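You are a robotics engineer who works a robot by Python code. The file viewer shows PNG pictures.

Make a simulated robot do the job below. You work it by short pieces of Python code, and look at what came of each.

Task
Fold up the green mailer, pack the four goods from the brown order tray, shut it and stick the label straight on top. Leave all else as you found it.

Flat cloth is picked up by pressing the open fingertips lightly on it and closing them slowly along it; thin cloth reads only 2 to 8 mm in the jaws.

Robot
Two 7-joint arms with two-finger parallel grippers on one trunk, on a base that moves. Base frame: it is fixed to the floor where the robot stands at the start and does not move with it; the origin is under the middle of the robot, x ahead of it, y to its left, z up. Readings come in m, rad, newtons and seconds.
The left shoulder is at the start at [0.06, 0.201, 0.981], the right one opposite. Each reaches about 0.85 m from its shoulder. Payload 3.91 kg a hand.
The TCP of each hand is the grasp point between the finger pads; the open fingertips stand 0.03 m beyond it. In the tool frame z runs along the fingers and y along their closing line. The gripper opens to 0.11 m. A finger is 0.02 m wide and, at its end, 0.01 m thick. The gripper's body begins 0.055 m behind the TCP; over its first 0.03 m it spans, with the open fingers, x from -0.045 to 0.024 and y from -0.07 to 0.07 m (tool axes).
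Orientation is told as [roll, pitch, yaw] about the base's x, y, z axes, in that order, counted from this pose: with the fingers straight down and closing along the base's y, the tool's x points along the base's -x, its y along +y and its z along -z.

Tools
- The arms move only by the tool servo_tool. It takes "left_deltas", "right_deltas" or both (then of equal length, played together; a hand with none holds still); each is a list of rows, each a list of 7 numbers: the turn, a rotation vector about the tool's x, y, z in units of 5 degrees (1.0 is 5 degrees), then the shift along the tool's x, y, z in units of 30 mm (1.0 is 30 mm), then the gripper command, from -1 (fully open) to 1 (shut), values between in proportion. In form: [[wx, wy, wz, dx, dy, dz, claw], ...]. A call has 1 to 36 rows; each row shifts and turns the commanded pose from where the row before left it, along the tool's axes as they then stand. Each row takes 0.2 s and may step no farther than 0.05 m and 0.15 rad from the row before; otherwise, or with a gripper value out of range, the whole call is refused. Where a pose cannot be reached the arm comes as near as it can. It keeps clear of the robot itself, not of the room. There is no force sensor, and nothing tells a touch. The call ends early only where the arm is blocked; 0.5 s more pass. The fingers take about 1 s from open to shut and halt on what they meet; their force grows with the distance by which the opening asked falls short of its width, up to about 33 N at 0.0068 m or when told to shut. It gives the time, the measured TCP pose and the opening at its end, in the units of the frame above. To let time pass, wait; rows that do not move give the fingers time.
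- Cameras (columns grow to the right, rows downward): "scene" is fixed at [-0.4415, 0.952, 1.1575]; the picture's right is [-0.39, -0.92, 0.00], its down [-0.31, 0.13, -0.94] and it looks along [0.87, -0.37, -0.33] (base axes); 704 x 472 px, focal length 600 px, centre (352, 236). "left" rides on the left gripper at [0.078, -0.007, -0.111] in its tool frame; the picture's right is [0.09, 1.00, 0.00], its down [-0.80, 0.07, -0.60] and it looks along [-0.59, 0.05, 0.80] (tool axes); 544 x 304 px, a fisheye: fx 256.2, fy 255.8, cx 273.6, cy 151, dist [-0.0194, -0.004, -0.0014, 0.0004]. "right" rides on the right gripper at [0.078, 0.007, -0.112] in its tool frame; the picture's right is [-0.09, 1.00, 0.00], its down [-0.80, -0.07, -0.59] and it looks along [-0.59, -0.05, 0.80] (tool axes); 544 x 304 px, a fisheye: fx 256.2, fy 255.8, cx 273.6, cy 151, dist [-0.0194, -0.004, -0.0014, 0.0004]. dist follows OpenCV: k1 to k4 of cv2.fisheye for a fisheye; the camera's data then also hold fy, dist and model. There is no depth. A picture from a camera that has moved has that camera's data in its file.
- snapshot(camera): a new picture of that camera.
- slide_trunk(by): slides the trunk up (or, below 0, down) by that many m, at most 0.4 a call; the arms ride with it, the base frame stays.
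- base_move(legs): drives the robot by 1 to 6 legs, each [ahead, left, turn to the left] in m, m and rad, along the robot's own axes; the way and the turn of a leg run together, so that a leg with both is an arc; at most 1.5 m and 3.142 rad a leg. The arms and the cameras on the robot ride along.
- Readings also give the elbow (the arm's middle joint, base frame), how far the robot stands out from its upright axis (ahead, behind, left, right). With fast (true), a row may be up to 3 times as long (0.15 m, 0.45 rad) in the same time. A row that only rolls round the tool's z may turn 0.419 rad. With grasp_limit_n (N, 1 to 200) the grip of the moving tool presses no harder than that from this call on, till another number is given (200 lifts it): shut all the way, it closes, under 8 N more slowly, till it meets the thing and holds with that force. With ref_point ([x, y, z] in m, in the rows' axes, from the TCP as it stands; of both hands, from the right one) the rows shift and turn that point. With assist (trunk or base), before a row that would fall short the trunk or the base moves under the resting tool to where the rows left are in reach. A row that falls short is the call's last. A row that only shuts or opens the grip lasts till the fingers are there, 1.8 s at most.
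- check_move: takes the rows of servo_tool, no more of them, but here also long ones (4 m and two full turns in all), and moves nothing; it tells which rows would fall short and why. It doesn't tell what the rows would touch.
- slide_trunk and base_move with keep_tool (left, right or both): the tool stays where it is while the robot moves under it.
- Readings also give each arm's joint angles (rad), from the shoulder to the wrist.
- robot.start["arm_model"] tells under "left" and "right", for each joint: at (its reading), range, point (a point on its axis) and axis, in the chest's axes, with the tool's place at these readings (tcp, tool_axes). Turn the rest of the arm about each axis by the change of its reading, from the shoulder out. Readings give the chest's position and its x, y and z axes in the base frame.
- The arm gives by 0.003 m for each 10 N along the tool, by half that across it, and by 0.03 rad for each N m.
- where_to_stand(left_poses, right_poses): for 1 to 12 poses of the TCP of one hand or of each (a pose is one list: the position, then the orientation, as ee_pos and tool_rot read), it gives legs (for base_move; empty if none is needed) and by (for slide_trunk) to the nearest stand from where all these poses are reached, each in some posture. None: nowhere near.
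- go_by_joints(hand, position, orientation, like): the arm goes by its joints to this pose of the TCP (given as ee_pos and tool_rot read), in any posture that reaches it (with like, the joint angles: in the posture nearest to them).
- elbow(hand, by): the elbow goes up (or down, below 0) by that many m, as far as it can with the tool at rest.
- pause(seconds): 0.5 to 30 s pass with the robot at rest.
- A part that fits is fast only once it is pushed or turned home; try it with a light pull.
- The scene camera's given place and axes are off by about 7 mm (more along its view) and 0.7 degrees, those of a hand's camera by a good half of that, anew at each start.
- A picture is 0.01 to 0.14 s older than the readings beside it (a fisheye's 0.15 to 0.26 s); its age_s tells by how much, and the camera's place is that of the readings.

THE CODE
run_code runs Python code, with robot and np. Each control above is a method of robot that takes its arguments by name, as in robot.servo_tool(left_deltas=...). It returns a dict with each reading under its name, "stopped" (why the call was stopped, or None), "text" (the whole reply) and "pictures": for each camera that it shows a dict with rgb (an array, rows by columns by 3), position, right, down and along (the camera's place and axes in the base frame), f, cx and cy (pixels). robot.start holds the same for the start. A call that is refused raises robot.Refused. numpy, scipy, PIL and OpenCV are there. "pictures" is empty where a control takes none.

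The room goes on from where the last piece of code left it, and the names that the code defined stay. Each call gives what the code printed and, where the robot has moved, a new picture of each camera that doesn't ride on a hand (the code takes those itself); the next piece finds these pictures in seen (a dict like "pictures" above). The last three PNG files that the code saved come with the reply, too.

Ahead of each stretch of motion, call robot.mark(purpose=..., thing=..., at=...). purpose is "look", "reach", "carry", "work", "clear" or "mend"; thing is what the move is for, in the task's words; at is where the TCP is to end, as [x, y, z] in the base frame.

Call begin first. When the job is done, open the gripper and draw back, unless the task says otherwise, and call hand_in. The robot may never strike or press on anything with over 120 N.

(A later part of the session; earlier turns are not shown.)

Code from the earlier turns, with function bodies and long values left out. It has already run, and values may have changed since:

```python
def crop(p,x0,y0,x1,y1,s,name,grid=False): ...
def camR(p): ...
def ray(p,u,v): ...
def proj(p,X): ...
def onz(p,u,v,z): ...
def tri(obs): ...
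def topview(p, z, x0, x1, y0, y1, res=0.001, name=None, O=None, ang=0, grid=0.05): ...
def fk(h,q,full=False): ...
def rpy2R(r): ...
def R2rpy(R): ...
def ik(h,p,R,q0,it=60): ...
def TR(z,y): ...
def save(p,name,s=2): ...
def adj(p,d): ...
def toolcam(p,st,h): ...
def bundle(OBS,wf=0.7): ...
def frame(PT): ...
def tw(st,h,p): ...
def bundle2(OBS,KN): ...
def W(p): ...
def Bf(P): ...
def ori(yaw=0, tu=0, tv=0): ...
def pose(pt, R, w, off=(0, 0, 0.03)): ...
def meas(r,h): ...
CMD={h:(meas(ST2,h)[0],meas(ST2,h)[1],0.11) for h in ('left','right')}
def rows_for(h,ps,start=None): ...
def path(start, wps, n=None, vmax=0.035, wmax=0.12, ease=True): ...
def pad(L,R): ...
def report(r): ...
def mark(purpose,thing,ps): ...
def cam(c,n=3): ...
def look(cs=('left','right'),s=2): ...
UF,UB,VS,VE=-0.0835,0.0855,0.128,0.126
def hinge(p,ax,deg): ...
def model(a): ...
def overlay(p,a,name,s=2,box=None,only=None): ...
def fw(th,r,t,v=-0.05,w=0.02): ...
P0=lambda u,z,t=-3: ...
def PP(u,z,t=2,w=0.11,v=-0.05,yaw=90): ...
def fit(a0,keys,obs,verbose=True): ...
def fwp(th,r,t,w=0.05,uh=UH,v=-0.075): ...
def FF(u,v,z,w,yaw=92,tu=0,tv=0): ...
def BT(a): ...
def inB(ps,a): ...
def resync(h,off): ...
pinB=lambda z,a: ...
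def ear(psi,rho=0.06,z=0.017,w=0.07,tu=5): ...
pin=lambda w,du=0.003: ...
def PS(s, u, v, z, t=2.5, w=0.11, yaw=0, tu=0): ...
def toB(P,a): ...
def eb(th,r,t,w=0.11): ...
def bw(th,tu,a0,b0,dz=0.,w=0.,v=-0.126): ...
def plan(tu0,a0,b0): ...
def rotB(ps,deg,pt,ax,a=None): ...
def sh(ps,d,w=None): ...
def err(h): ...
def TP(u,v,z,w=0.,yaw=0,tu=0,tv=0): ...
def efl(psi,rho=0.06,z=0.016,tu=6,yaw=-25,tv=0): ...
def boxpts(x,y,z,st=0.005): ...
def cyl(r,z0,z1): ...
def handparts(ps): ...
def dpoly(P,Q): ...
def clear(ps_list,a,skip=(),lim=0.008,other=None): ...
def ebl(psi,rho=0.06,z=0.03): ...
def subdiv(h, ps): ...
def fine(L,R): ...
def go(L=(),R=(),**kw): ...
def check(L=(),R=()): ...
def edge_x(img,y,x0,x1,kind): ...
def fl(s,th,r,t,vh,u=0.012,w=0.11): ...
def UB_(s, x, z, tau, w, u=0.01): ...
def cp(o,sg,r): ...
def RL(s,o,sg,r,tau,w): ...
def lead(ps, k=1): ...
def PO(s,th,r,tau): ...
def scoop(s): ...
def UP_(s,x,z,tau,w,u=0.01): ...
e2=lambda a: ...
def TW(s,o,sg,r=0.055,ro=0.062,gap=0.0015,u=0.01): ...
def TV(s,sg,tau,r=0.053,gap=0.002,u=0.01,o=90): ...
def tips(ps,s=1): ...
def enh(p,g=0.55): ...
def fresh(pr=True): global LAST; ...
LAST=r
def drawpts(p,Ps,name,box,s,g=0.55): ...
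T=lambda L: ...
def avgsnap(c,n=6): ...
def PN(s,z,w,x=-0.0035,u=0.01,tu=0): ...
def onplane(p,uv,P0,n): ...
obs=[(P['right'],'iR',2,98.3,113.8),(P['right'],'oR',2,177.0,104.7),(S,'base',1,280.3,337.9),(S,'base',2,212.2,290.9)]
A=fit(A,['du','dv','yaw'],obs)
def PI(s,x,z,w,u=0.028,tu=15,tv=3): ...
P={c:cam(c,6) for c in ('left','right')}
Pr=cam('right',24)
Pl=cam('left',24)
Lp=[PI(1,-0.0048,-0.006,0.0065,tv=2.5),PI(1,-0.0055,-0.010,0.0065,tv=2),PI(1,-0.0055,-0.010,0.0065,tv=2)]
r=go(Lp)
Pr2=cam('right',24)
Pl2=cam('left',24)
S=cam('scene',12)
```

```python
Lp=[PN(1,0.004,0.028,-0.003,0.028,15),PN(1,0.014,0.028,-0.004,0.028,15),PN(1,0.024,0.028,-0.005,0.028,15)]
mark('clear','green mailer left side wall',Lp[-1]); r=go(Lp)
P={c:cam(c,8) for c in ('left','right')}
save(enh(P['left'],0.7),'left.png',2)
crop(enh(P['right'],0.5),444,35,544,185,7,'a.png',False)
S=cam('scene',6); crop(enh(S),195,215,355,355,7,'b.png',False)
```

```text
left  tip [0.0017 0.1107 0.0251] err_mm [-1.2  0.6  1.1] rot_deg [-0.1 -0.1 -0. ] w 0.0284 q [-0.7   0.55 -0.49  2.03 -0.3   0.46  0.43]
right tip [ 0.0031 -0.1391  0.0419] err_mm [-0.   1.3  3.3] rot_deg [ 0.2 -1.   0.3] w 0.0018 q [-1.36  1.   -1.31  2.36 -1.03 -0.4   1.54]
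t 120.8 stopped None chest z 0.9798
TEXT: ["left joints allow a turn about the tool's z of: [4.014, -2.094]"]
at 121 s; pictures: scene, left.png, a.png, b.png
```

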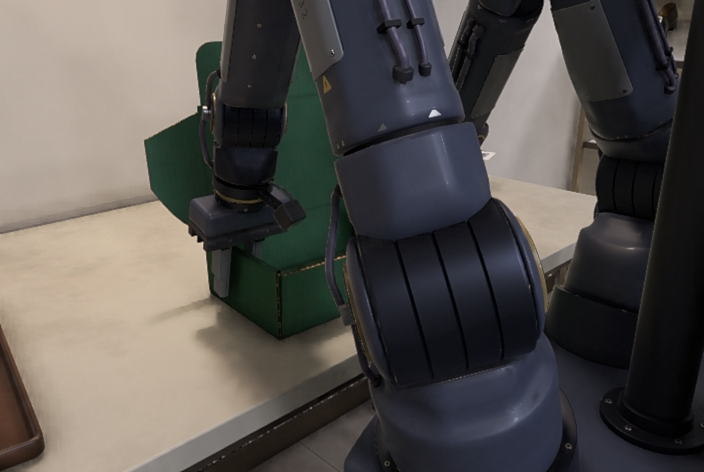

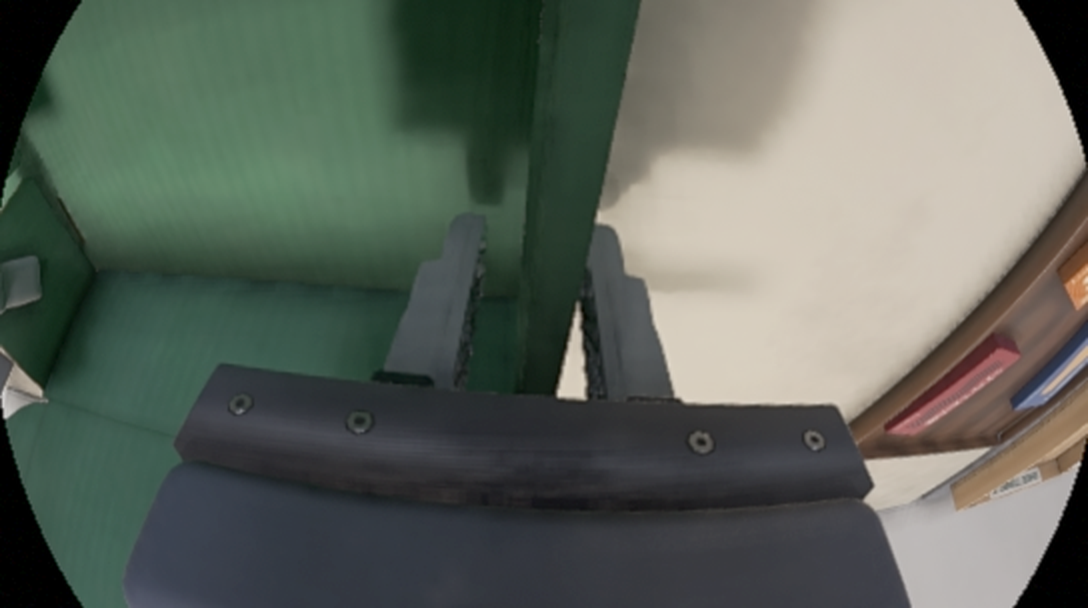

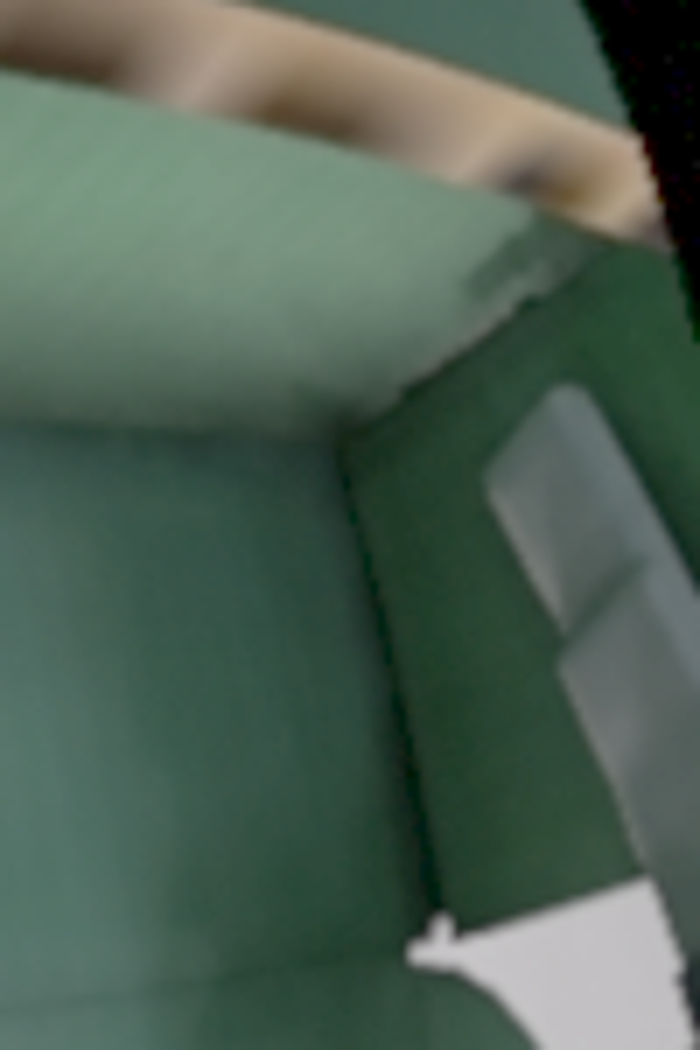

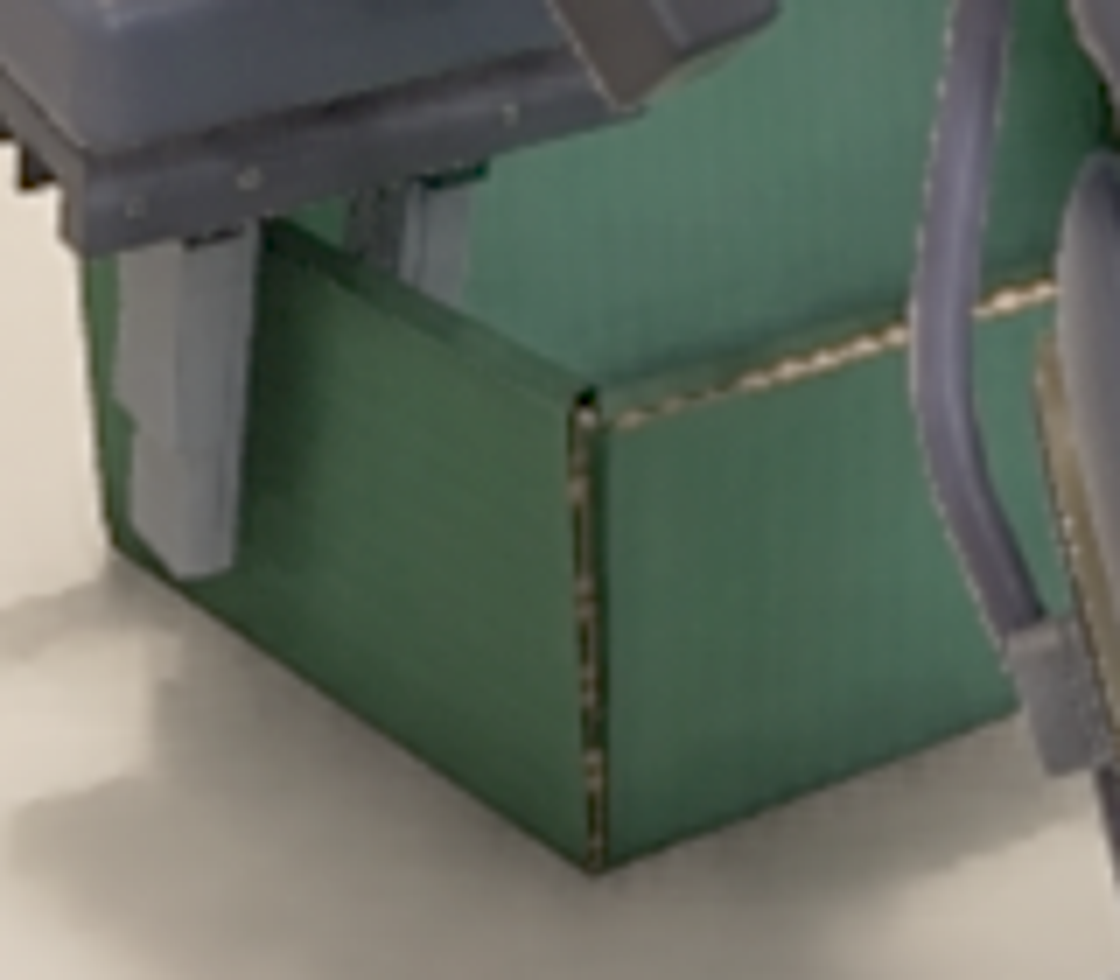

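```python
crop(enh(S),205,280,305,350,10,'a.png',10)
crop(enh(P['right'],0.7),60,80,220,130,7,'b.png',10)
```

```text
at 121 s; pictures: a.png, b.png
```

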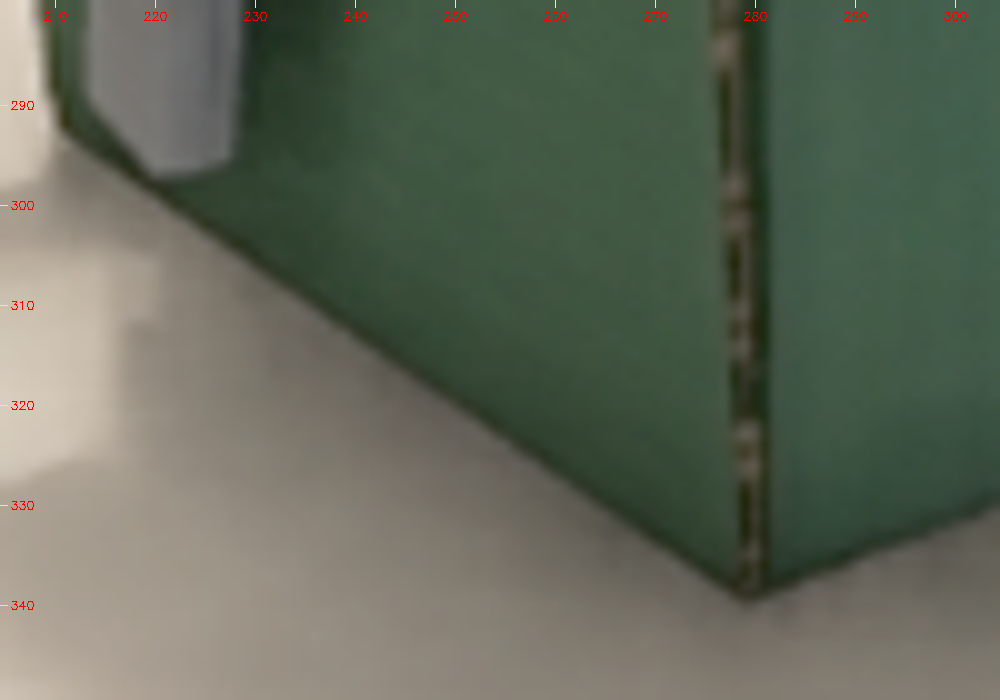

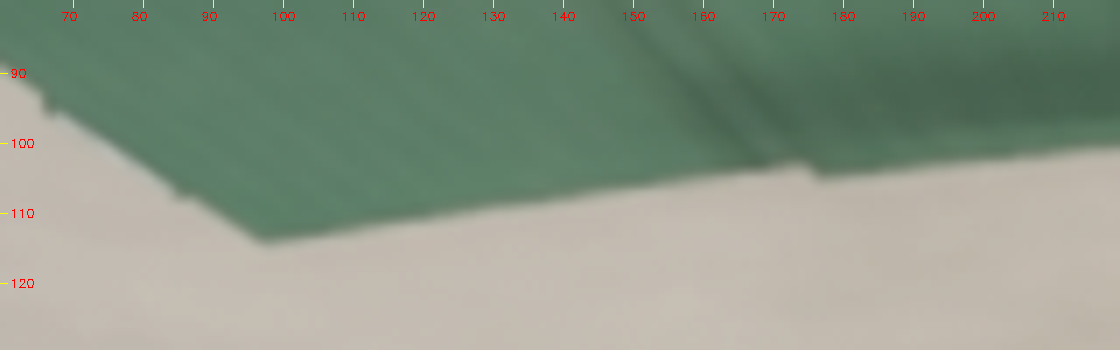

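```python
obs=[(P['right'],'iR',2,97.3,114.2),(P['right'],'oR',2,176.3,105.0),(S,'base',1,279.0,338.3),(S,'base',2,211.0,291.2)]
A=fit(A,['du','dv','yaw'],obs)
A.update(f=90,b=88,efL=90,ebL=90,oL=90,sL=90,iL=90,efR=92,ebR=85)
print(tips(meas(LAST,'left')))
c=CMD['right']; print(toB(c[0]+0.03*c[1][:,2],A))
R1_=[sh(c,[0,0,0.003],0.028),sh(c,[0,0,0.006],0.028)]
R1_+=path(R1_[-1],[TP(0.036,-0.127,0.075,0.028,tu=36),TP(0.025,-0.132,0.108,0.04,tu=27),TP(0.015,-0.20,0.108,0.10,tu=12,tv=2),PS(-1,0.012,0.3055,0.045),PS(-1,0.012,0.3055,0.006)],vmax=0.035)+[PS(-1,0.012,0.305,-0.001)]
R1_=lead(R1_,1)
clear(R1_,A,skip=(),lim=0.006)
check(R=R1_)
famR=[RL(-1,8,34,.065,42,0.),RL(-1,18,42,.061,45,0.02),RL(-1,30,51,.056,49,0.05),RL(-1,42,58,.052,55,0.075),UP_(-1,0.046,0.111,61,0.085),UP_(-1,0.030,0.110,66,0.086)]
for p in famR: print(tips(p,-1),p[2])
t=robot.check_move(right_deltas=rows_for('right',R1_[2::3]+[R1_[-1]]+scoop(-1)[::2]+famR+[TW(-1,55,84),TW(-1,70,97),TW(-1,90,114),PI(-1,-0.005,0.01,0.009)]))['text']; print(t)
```

```text
{'du': -0.033, 'dv': -0.0093, 'yaw': -3.9751} res [ 0.3 -1.2  0.3 -0.2  0.6 -0.8 -0.1 -0.8]
[-0.0201  0.0252  0.0083  0.0251]
[ 0.0448 -0.1286  0.0383]
11 [-0.038 -0.26   0.008] f-/table 6
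12 [-0.038 -0.26   0.001] f+/table 4, f-/table -1
13 rows: every row is in reach
[0.1461 0.0517 0.1461 0.0517] 0.0
[0.124  0.0767 0.1382 0.0626] 0.02
[0.0933 0.0966 0.1261 0.0588] 0.05
[0.0627 0.1073 0.1057 0.0459] 0.075
[0.046  0.111  0.0872 0.0367] 0.085
[0.03   0.11   0.065  0.0314] 0.086
every row is in reach
at 121 s; pictures: scene
```

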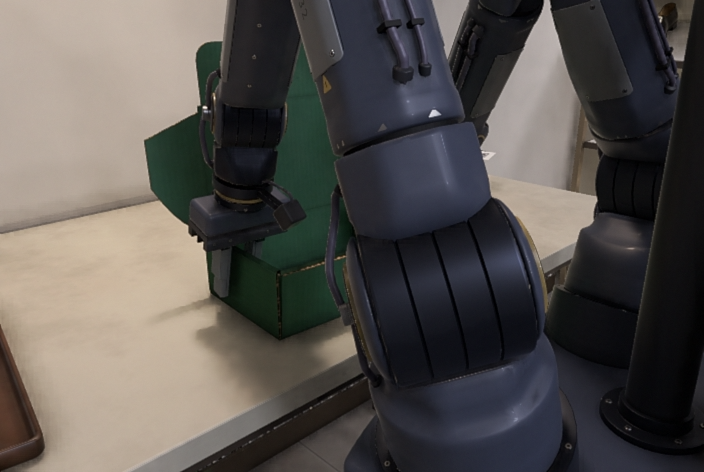

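```python
def LH(z,w,tv=0,x=-0.0035): return inB(pose((0.020,VS+x,z),ori(0,15,tv),w,off=(0,0,0)),A)
Lp=[LH(0.053,0.0),LH(0.052,0.0),LH(0.052,0.0)]
mark('reach','green mailer left side wall',Lp[-1]); r=go(Lp,quiet=True); print(err('left'),err('right'),r['left_width'])
Lp=[LH(0.0495,0.0,1.0),LH(0.0475,0.0,2.0)]
Rp=R1_[:-1]
mark('reach','green mailer right side flap',Rp[-1]); r=go(Lp,Rp)
P={c:cam(c,6) for c in ('left','right')}
overlay(enh(P['left'],0.7),A,'a.png',2); overlay(enh(P['right'],0.8),A,'b.png',3); crop(P['right'],140,80,240,180,9,'c.png',10)
print(Bf(r['right_elbow']))
```

```text
[-0.6515  1.1916  2.5   ] [-0.2616  1.5324  3.323 ] 0.0092
left  tip [0.0029 0.114  0.0255] err_mm [-0.5  0.7  6.9] rot_deg [-1.4 -0.1 -0.4] w 0.0091 q [-0.7   0.56 -0.5   2.03 -0.32  0.46  0.42]
right tip [-0.0381 -0.2588  0.0072] err_mm [ 0.1  1.3 -1.2] rot_deg [-0.2 -0.4 -0.2] w 0.1095 q [-0.32  0.45 -0.52  2.   -0.14  0.68  0.03]
t 124.5 stopped None chest z 0.9811
TEXT: ["left joints allow a turn about the tool's z of: [4.014, -3.84]", "right joints allow a turn about the tool's z of: [4.014, -3.491]"]
[-0.2378 -0.2718  0.4828]
at 125 s; pictures: scene, a.png, b.png, c.png
```

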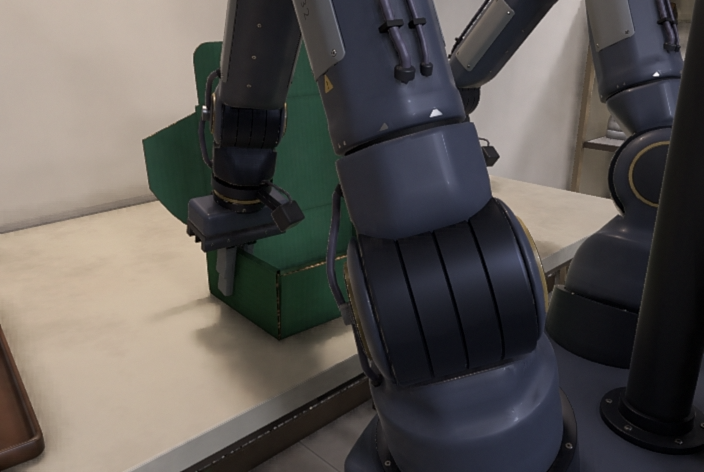

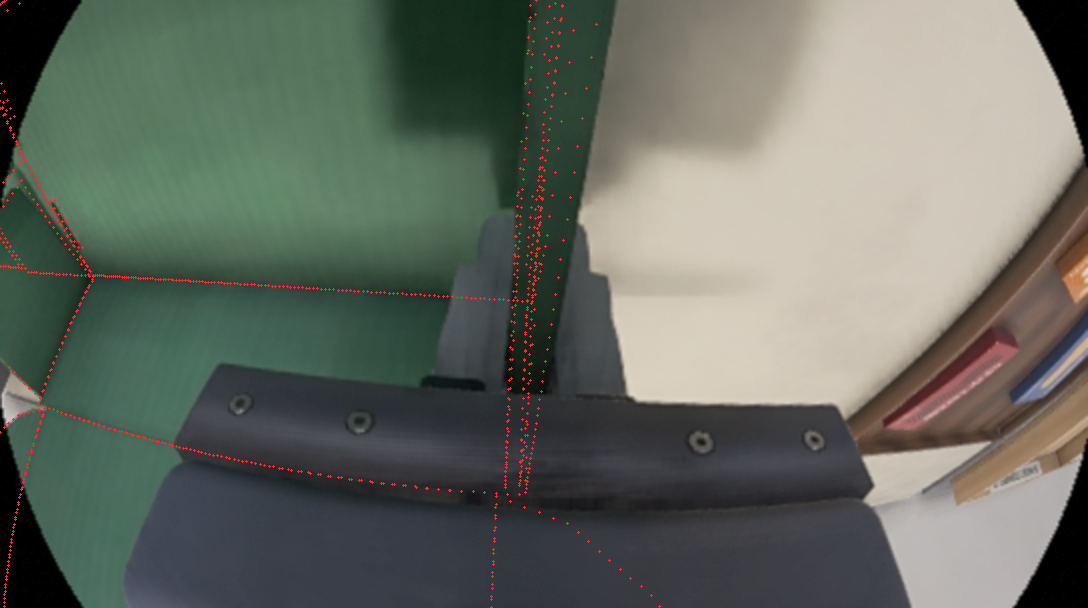

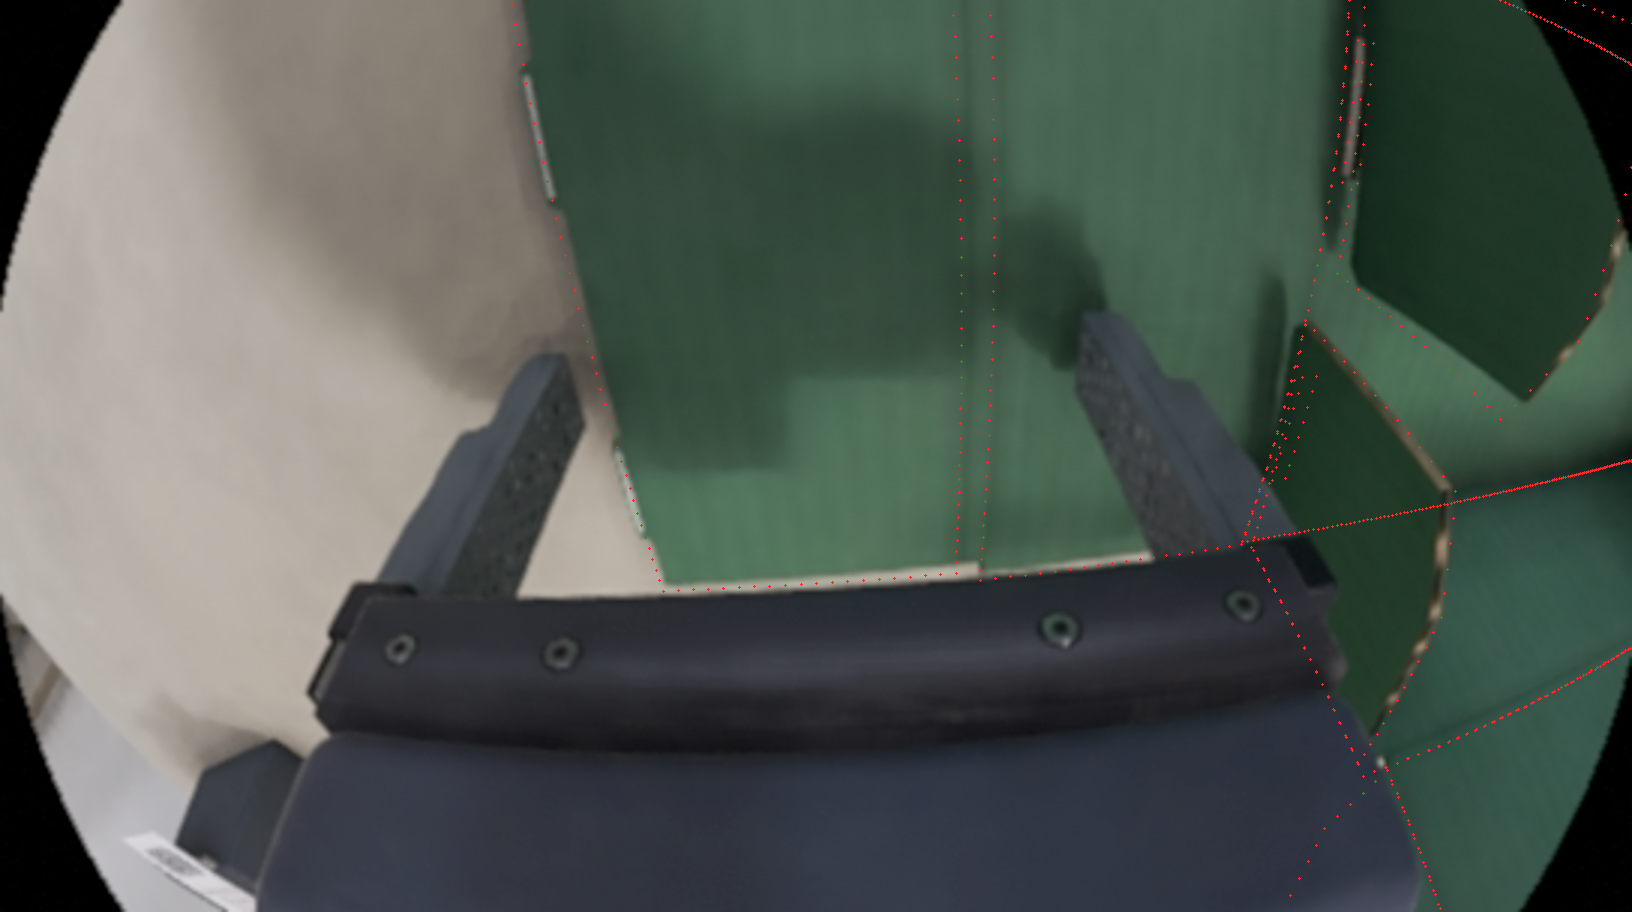

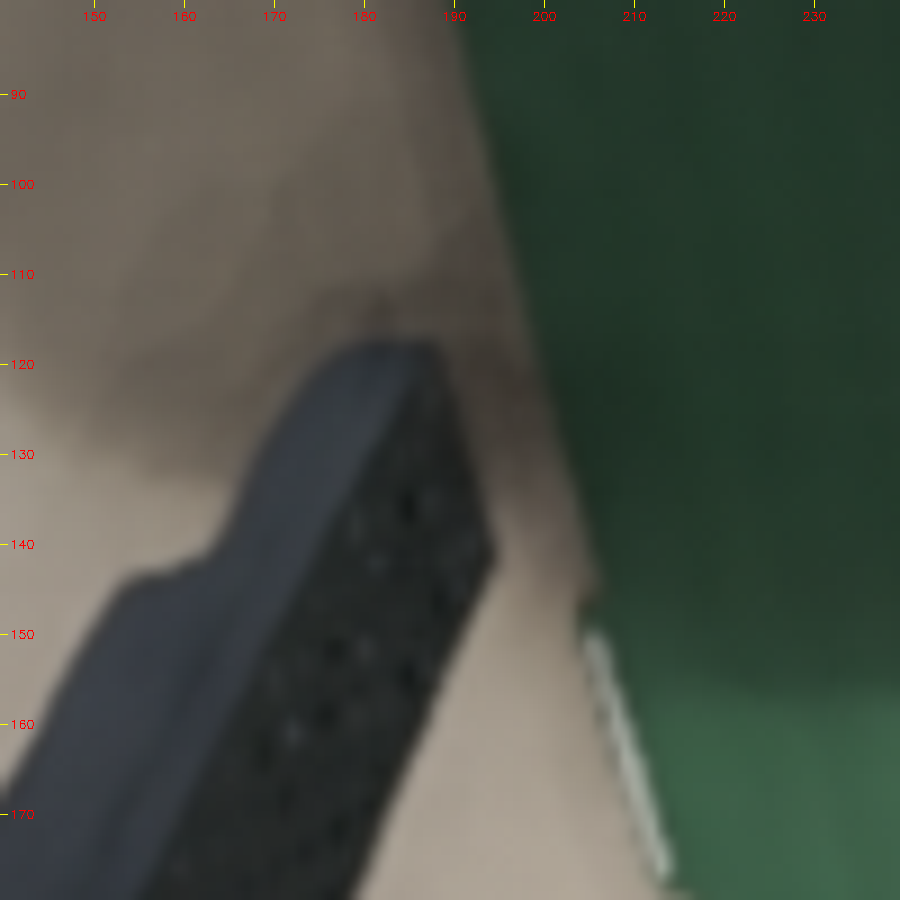

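```python
q=P['right']
obs=[(q,'iR',2,221.5,194.0),(q,'oR',2,327.0,190.5),(q,'slotRF',None,451.0,35.5),(P['left'],'base',3,45.5,138.0)]
A3=fit(A,['du','dv','yaw'],obs)
for uv in [(190.8,85),(196.3,107),(200,121),(203.3,135),(205.8,143)]: print(toB(onz(q,*uv,0.0025),A3).round(4))
# pad edge in the picture against the tool model
p_,R_,w_=meas(LAST,'right')
print(proj(q,np.array([(0.01,-w_/2,0.03),(-0.01,-w_/2,0.03)])@R_.T+p_), tips(meas(LAST,'right'),-1))
for uv,z in [((188.3,118),0.0048),((194.7,141.5),0.0048)]: print(toB(onz(q,*uv,z),A3).round(4))
print(fit(dict(A3),['efR'],[(q,'efR',1,452,95.5),(q,'efR',2,508.5,133)])['efR'], fit(dict(A3),['ebR','b'],[(q,'ebR',1,434,108),(q,'ebR',2,483,164)]))
```

```text
{'du': -0.035, 'dv': -0.009, 'yaw': -3.8639} res [-1.   1.4 -0.4  1.2  2.  -0.4  0.1 -1.8]
[-0.0181 -0.2979  0.0025]
[-0.0026 -0.298   0.0025]
[ 0.0079 -0.298   0.0025]
[ 0.019  -0.2984  0.0025]
[ 0.0257 -0.2983  0.0025]
[[188.9341 118.0299]
 [196.3052 143.2224]] [0.0666 0.0095 0.176  0.005 ]
[ 0.0034 -0.3046  0.0048]
[ 0.022  -0.3051  0.0048]
{'efR': 97.0202} res [ 0.8 -7.6 -1.1  2.4]
{'ebR': 83.1918, 'b': 87.0533} res [-0.5 -2.2  0.4  0.8]
97.02021049352707 {'dz': 0.0015, 'du': np.float64(-0.03497334866265466), 'dv': np.float64(-0.009017332826993112), 'yaw': np.float64(-3.863927958622499), 'f': 90, 'efL': 90, 'efR': 92, 'b': np.float64(87.05328298147195), 'ebR': np.float64(83.19176615007272), 'lid': 0, 'ebL': 90, 'oL': 90, 'sL': 90, 'iL': 90}
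at 125 s; pictures: none, as the robot has not moved
```

```python
A.update(b=87,ebR=83,efR=97)
vh=0.2157; uu=0.009
Rp=[PS(-1,uu,0.3045,-0.001),PS(-1,uu,0.3005,-0.001),PS(-1,uu,0.2967,-0.0008),PS(-1,uu,0.2964,0.0005)]
Rp+=[fl(-1,*a_,vh,u=uu) for a_ in [(4,.0806,2.5),(10,.0804,2.5),(17,.0802,2.5),(24,.080,3),(31,.0797,5),(38,.0794,8),(44,.079,11),(48,.079,13)]]
mark('work','green mailer right side flap',Rp[-1]); r=go(R=Rp)
V=look(('right',),2)
```

```text
left  tip [0.003  0.1141 0.0255] err_mm [-0.5  0.8  6.9] rot_deg [-1.4 -0.1 -0.4] w 0.0091 q [-0.7   0.56 -0.5   2.03 -0.32  0.46  0.42]
right tip [-0.0381 -0.2243  0.0724] err_mm [0.7 0.3 1.1] rot_deg [-0.7 -0.4  0. ] w 0.1099 q [-0.32  0.29 -0.46  1.96 -0.01  0.88 -0.04]
t 127.4 stopped None chest z 0.981
TEXT: ["right joints allow a turn about the tool's z of: [4.014, -3.142]"]
at 127 s; pictures: scene, right.png
```

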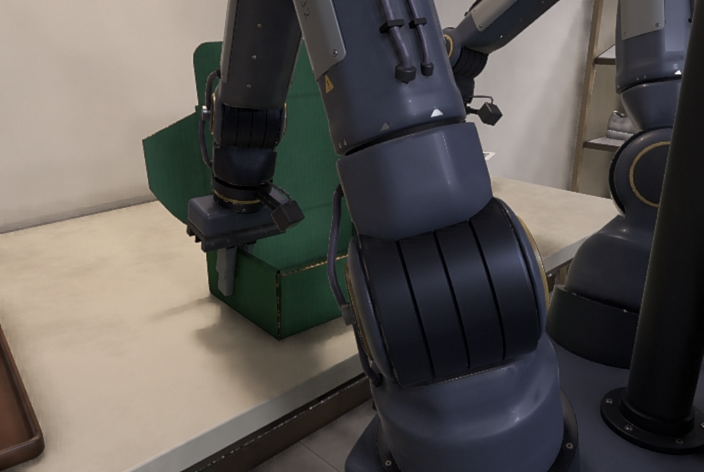

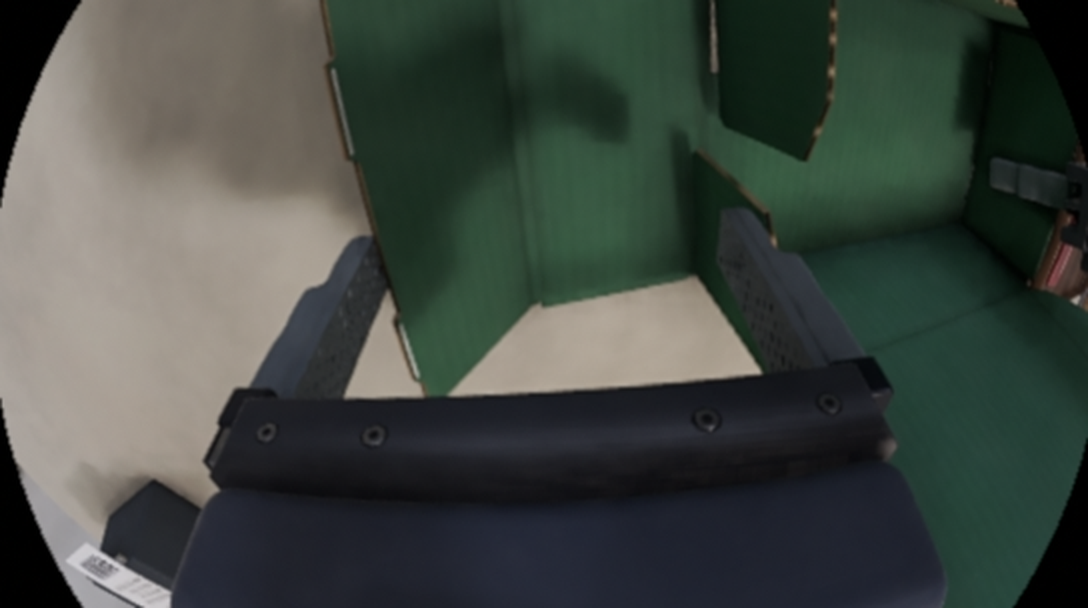

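```python
s0=fl(-1,47,.085,13,vh,u=uu)
Rp=[s0]+path(s0,[PS(-1,uu,0.292,0.062,16,0.075),UB_(-1,0.172,0.060,24,0.01),UB_(-1,0.184,0.038,30,0.0),UB_(-1,0.181,0.017,30,0.0)],n=9)
Rp=lead(Rp,2)
mark('reach','green mailer right side flap',Rp[-1]); r=go(R=Rp)
V=look(('right',),2); overlay(V['right'],dict(A3,sR=6,iR=6),'b.png',3)
```

```text
left  tip [0.0041 0.1135 0.026 ] err_mm [0.7 0.2 7.4] rot_deg [-1.4 -0.1 -0.4] w 0.0091 q [-0.7   0.56 -0.5   2.03 -0.32  0.46  0.43]
right tip [-0.0443 -0.323   0.0118] err_mm [ 0.5  3.8 -0.3] rot_deg [ 0.2 -0.5 -0. ] w 0.0001 q [ 0.22  0.46 -0.46  1.82  0.44  1.01 -0.82]
t 130.4 stopped None chest z 0.9815
TEXT: ["right joints allow a turn about the tool's z of: [4.363, -3.491]"]
at 130 s; pictures: scene, right.png, b.png
```

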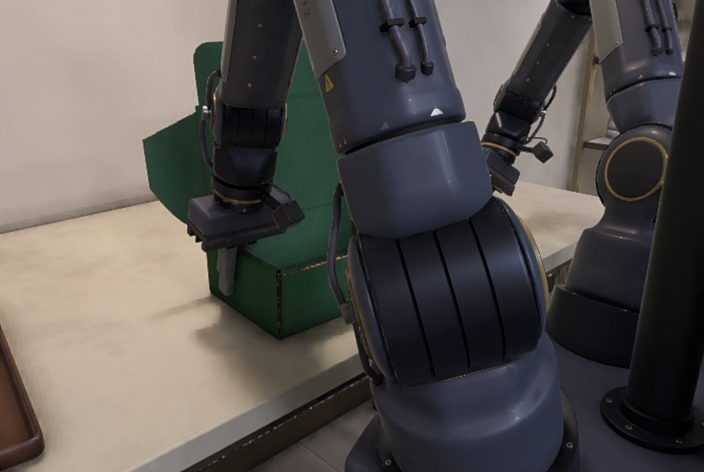

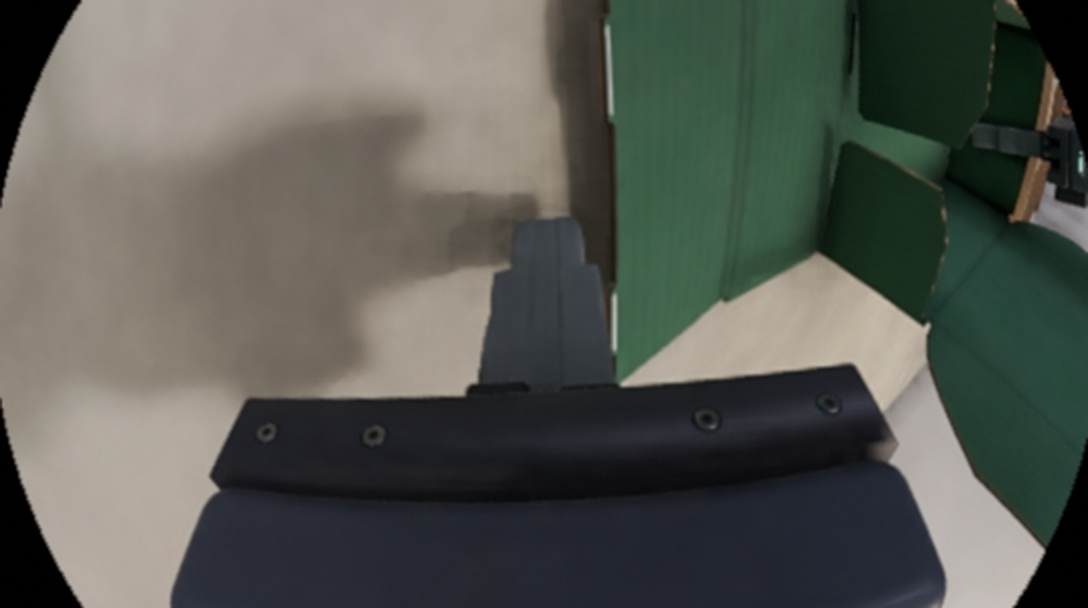

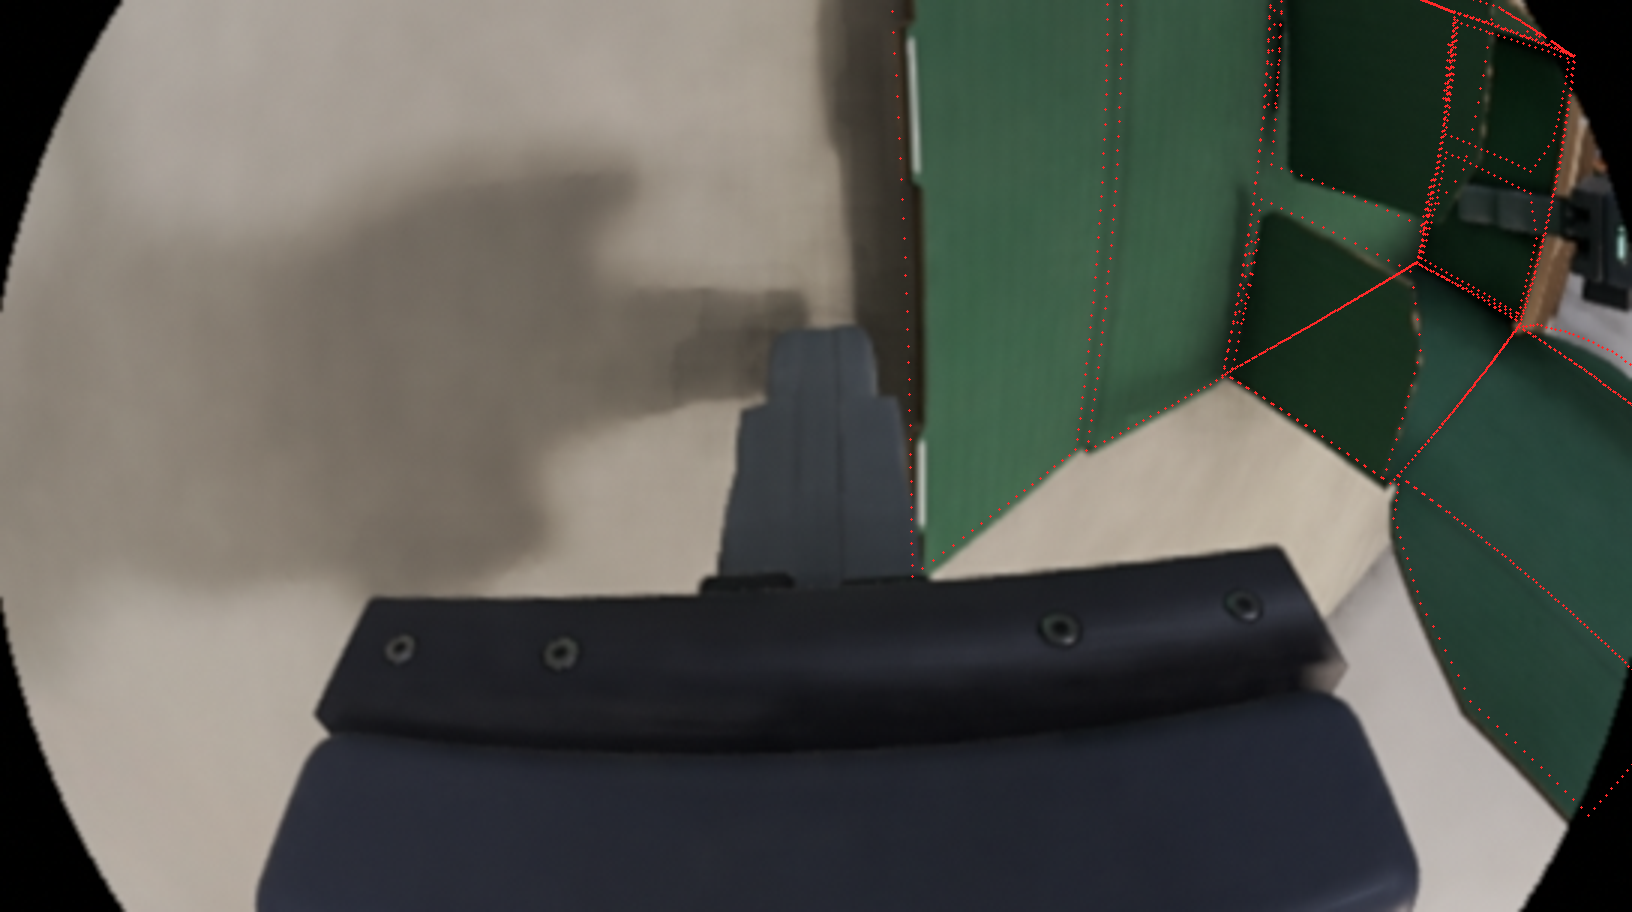

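```python
famR=[RL(-1,8,34,.065,42,0.),RL(-1,18,42,.061,45,0.02),RL(-1,30,51,.056,49,0.05),RL(-1,42,58,.052,55,0.075),UP_(-1,0.046,0.110,61,0.085),UP_(-1,0.030,0.109,66,0.086)]
Rp=scoop(-1)+lead(famR)
check(R=Rp)
mark('work','green mailer right side wall',Rp[-1]); r=go(R=Rp)
V=look(('left','right'),2); overlay(V['right'],dict(A3,oR=45,sR=38,iR=38),'b.png',3)
```

```text
12 rows: every row is in reach
left  tip [0.0042 0.1134 0.026 ] err_mm [0.8 0.1 7.4] rot_deg [-1.4 -0.1 -0.4] w 0.0091 q [-0.7   0.56 -0.5   2.03 -0.32  0.46  0.43]
right tip [-0.0351 -0.1851  0.0706] err_mm [-0.2 -0.1  0.8] rot_deg [ 0.2 -0.5 -0.4] w 0.0861 q [ 0.35  0.55 -0.22  1.9   0.87  1.29 -1.01]
t 133.3 stopped None chest z 0.9816
TEXT: ["right joints allow a turn about the tool's z of: [4.189, -2.094]"]
at 133 s; pictures: scene, left.png, right.png, b.png
```

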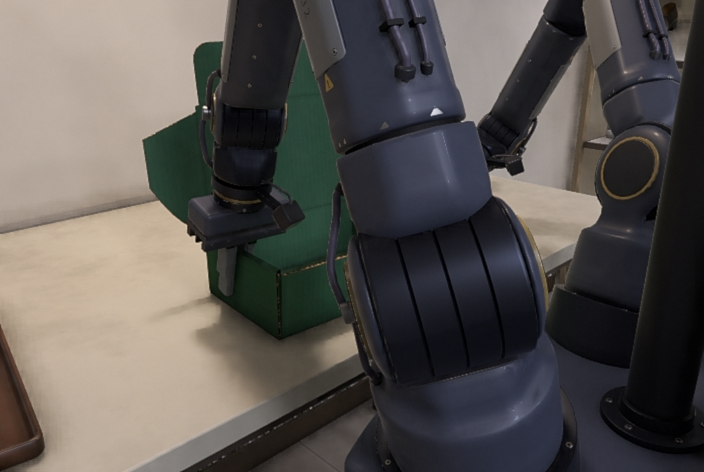

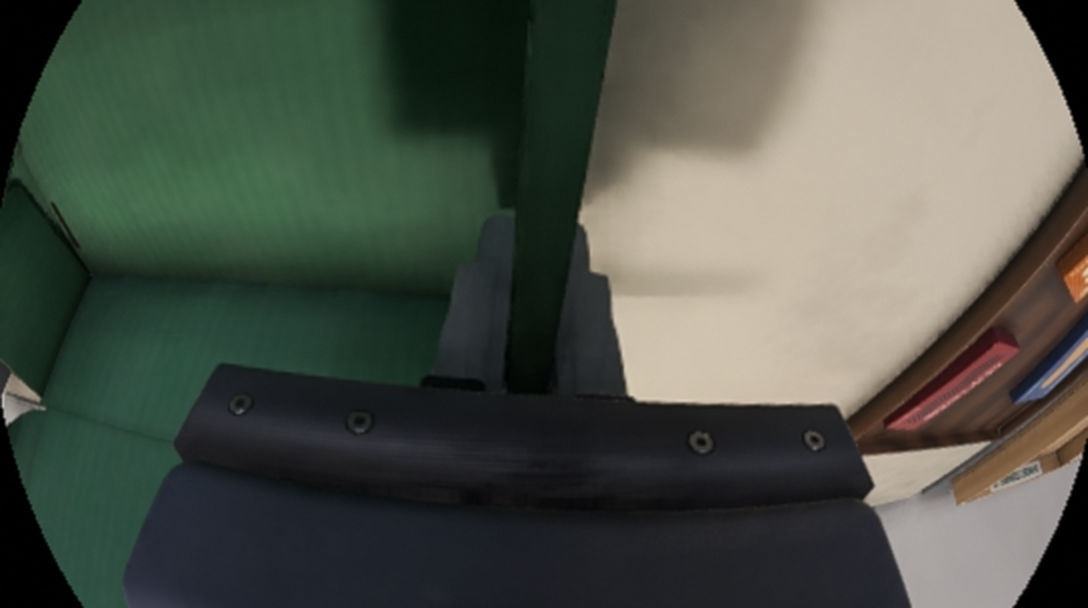

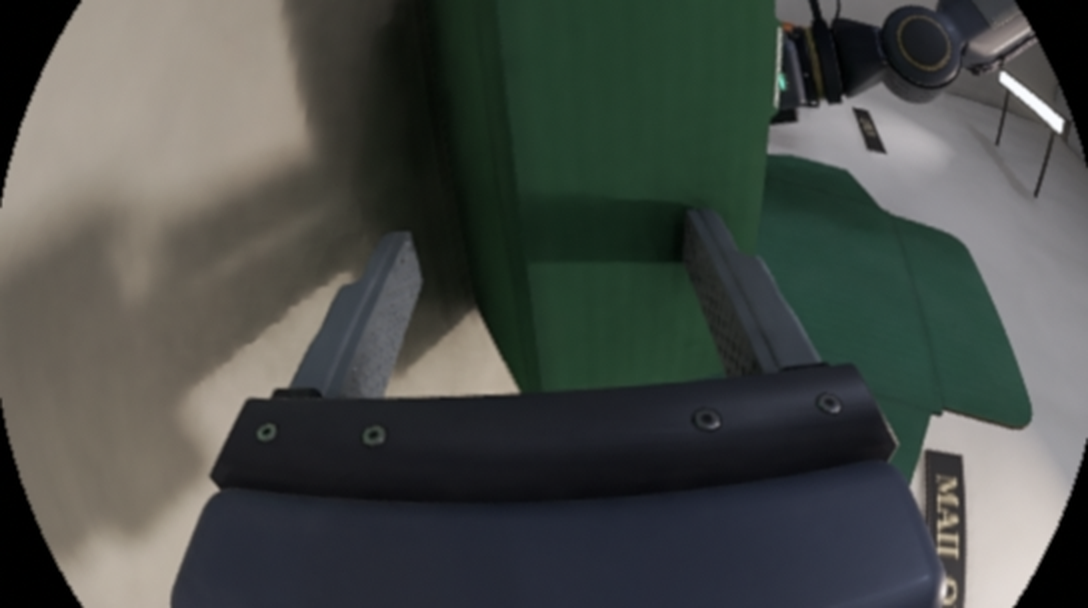

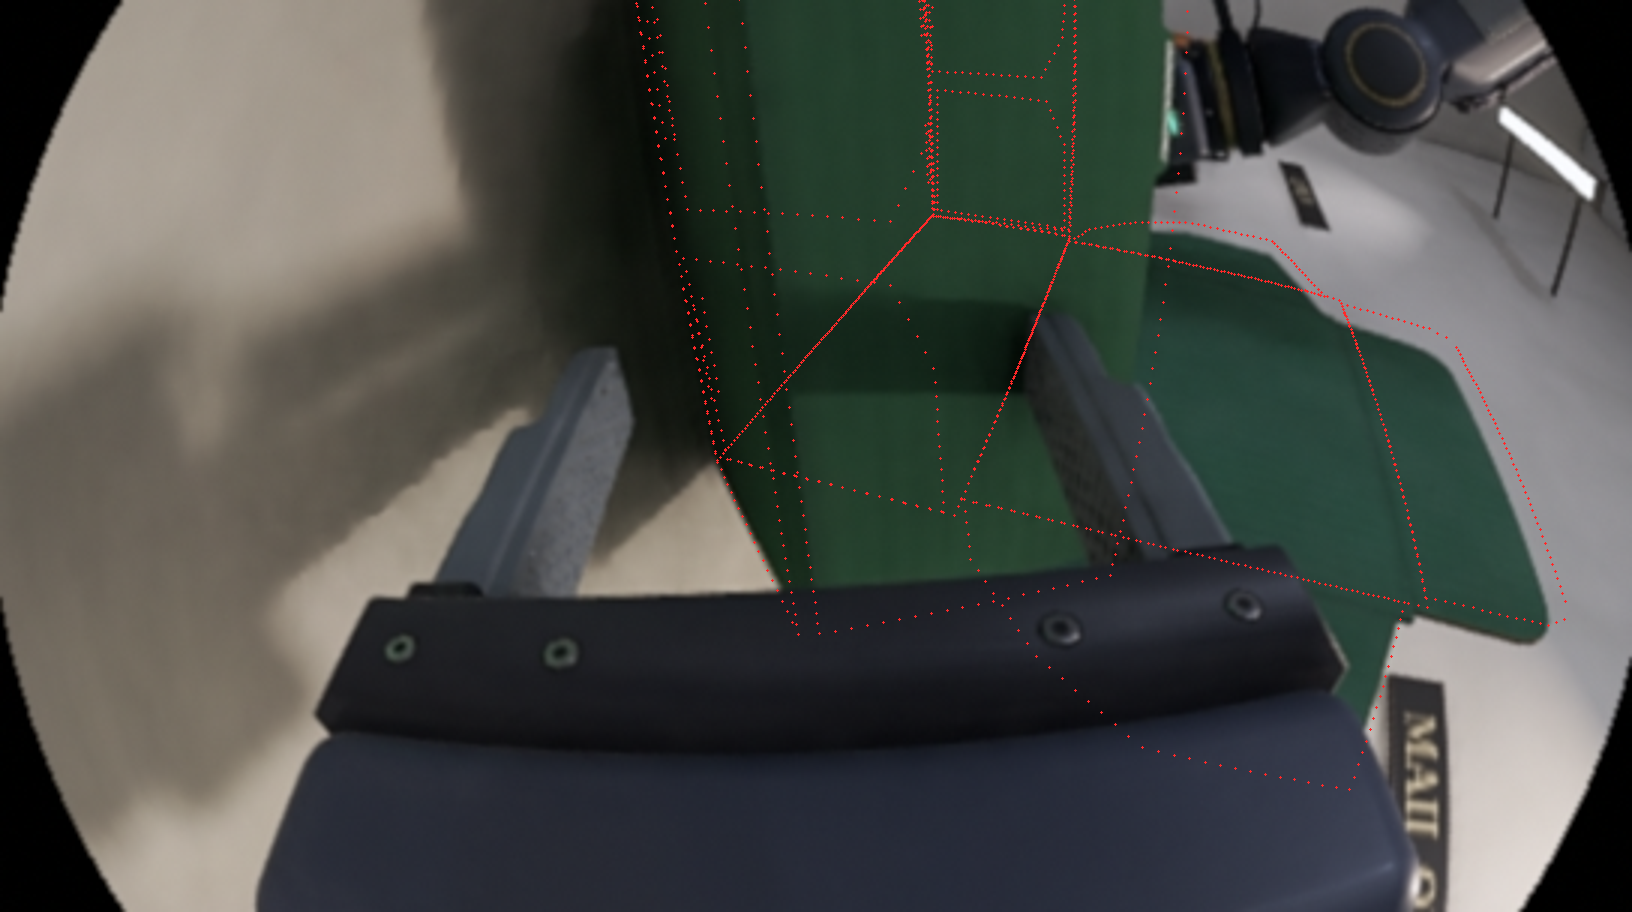

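```python
def T2(s,xi,zi,xo,zo,u=0.01,tu=0):
    d=np.array([xo-xi,zo-zi]); w=float(np.linalg.norm(d)); tau=np.rad2deg(np.arctan2(-d[1],d[0]))
    return inB(pose((u,s*(VS+xi),zi),ori(0,tu,-s*tau),w,off=(0,-s*w/2,0.03)),A)
tp=[(0.023,0.110,0.054,0.039),(0.014,0.1114,0.042,0.047),(0.002,0.1112,0.0359,0.0518),(-0.0133,0.1104,0.0285,0.0563),(-0.0283,0.1075,0.0206,0.0598),(-0.0426,0.1023,0.0122,0.0622),(-0.0527,0.095,0.006,0.063),(-0.058,0.0864,0.0025,0.0635),(-0.057,0.0775,0.002,0.059),(-0.0548,0.068,0.002,0.0556),(-0.0504,0.058,0.0025,0.0499),(-0.045,0.0495,0.003,0.0445),(-0.037,0.0415,0.003,0.039)]
tus=[0]*9+[1,3,5,7]
Rp=[T2(-1,*t_,tu=tu_) for t_,tu_ in zip(tp,tus)]
Rp=[(p[0],p[1],0.5*(p[2]+Rp[min(i+1,len(Rp)-1)][2])) if i>7 else (p[0],p[1],Rp[i+1][2]) for i,p in enumerate(Rp)]
check(R=Rp)
mark('work','green mailer right side wall',Rp[-1]); r=go(R=Rp)
print(tips(meas(LAST,'right'),-1))
V=look(('left','right'),2); overlay(enh(V['right'],0.7),dict(A3,oR=90,sR=50,iR=98),'b.png',3)
```

```text
13 rows: every row is in reach
left  tip [0.0043 0.1139 0.0259] err_mm [0.8 0.5 7.3] rot_deg [-1.2 -0.2 -0.4] w 0.0091 q [-0.7   0.56 -0.5   2.03 -0.32  0.46  0.43]
right tip [-0.0307 -0.1197  0.0416] err_mm [-0.3  1.1  1.3] rot_deg [-0.3 -0.6  0.1] w 0.0395 q [-0.78  0.5  -0.57  2.04 -0.11  0.62  0.42]
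t 137.1 stopped None chest z 0.9808
TEXT: ["right joints allow a turn about the tool's z of: [3.665, -4.014]"]
[-0.0377  0.0428  0.0018  0.0405]
at 137 s; pictures: scene, left.png, right.png, b.png
```

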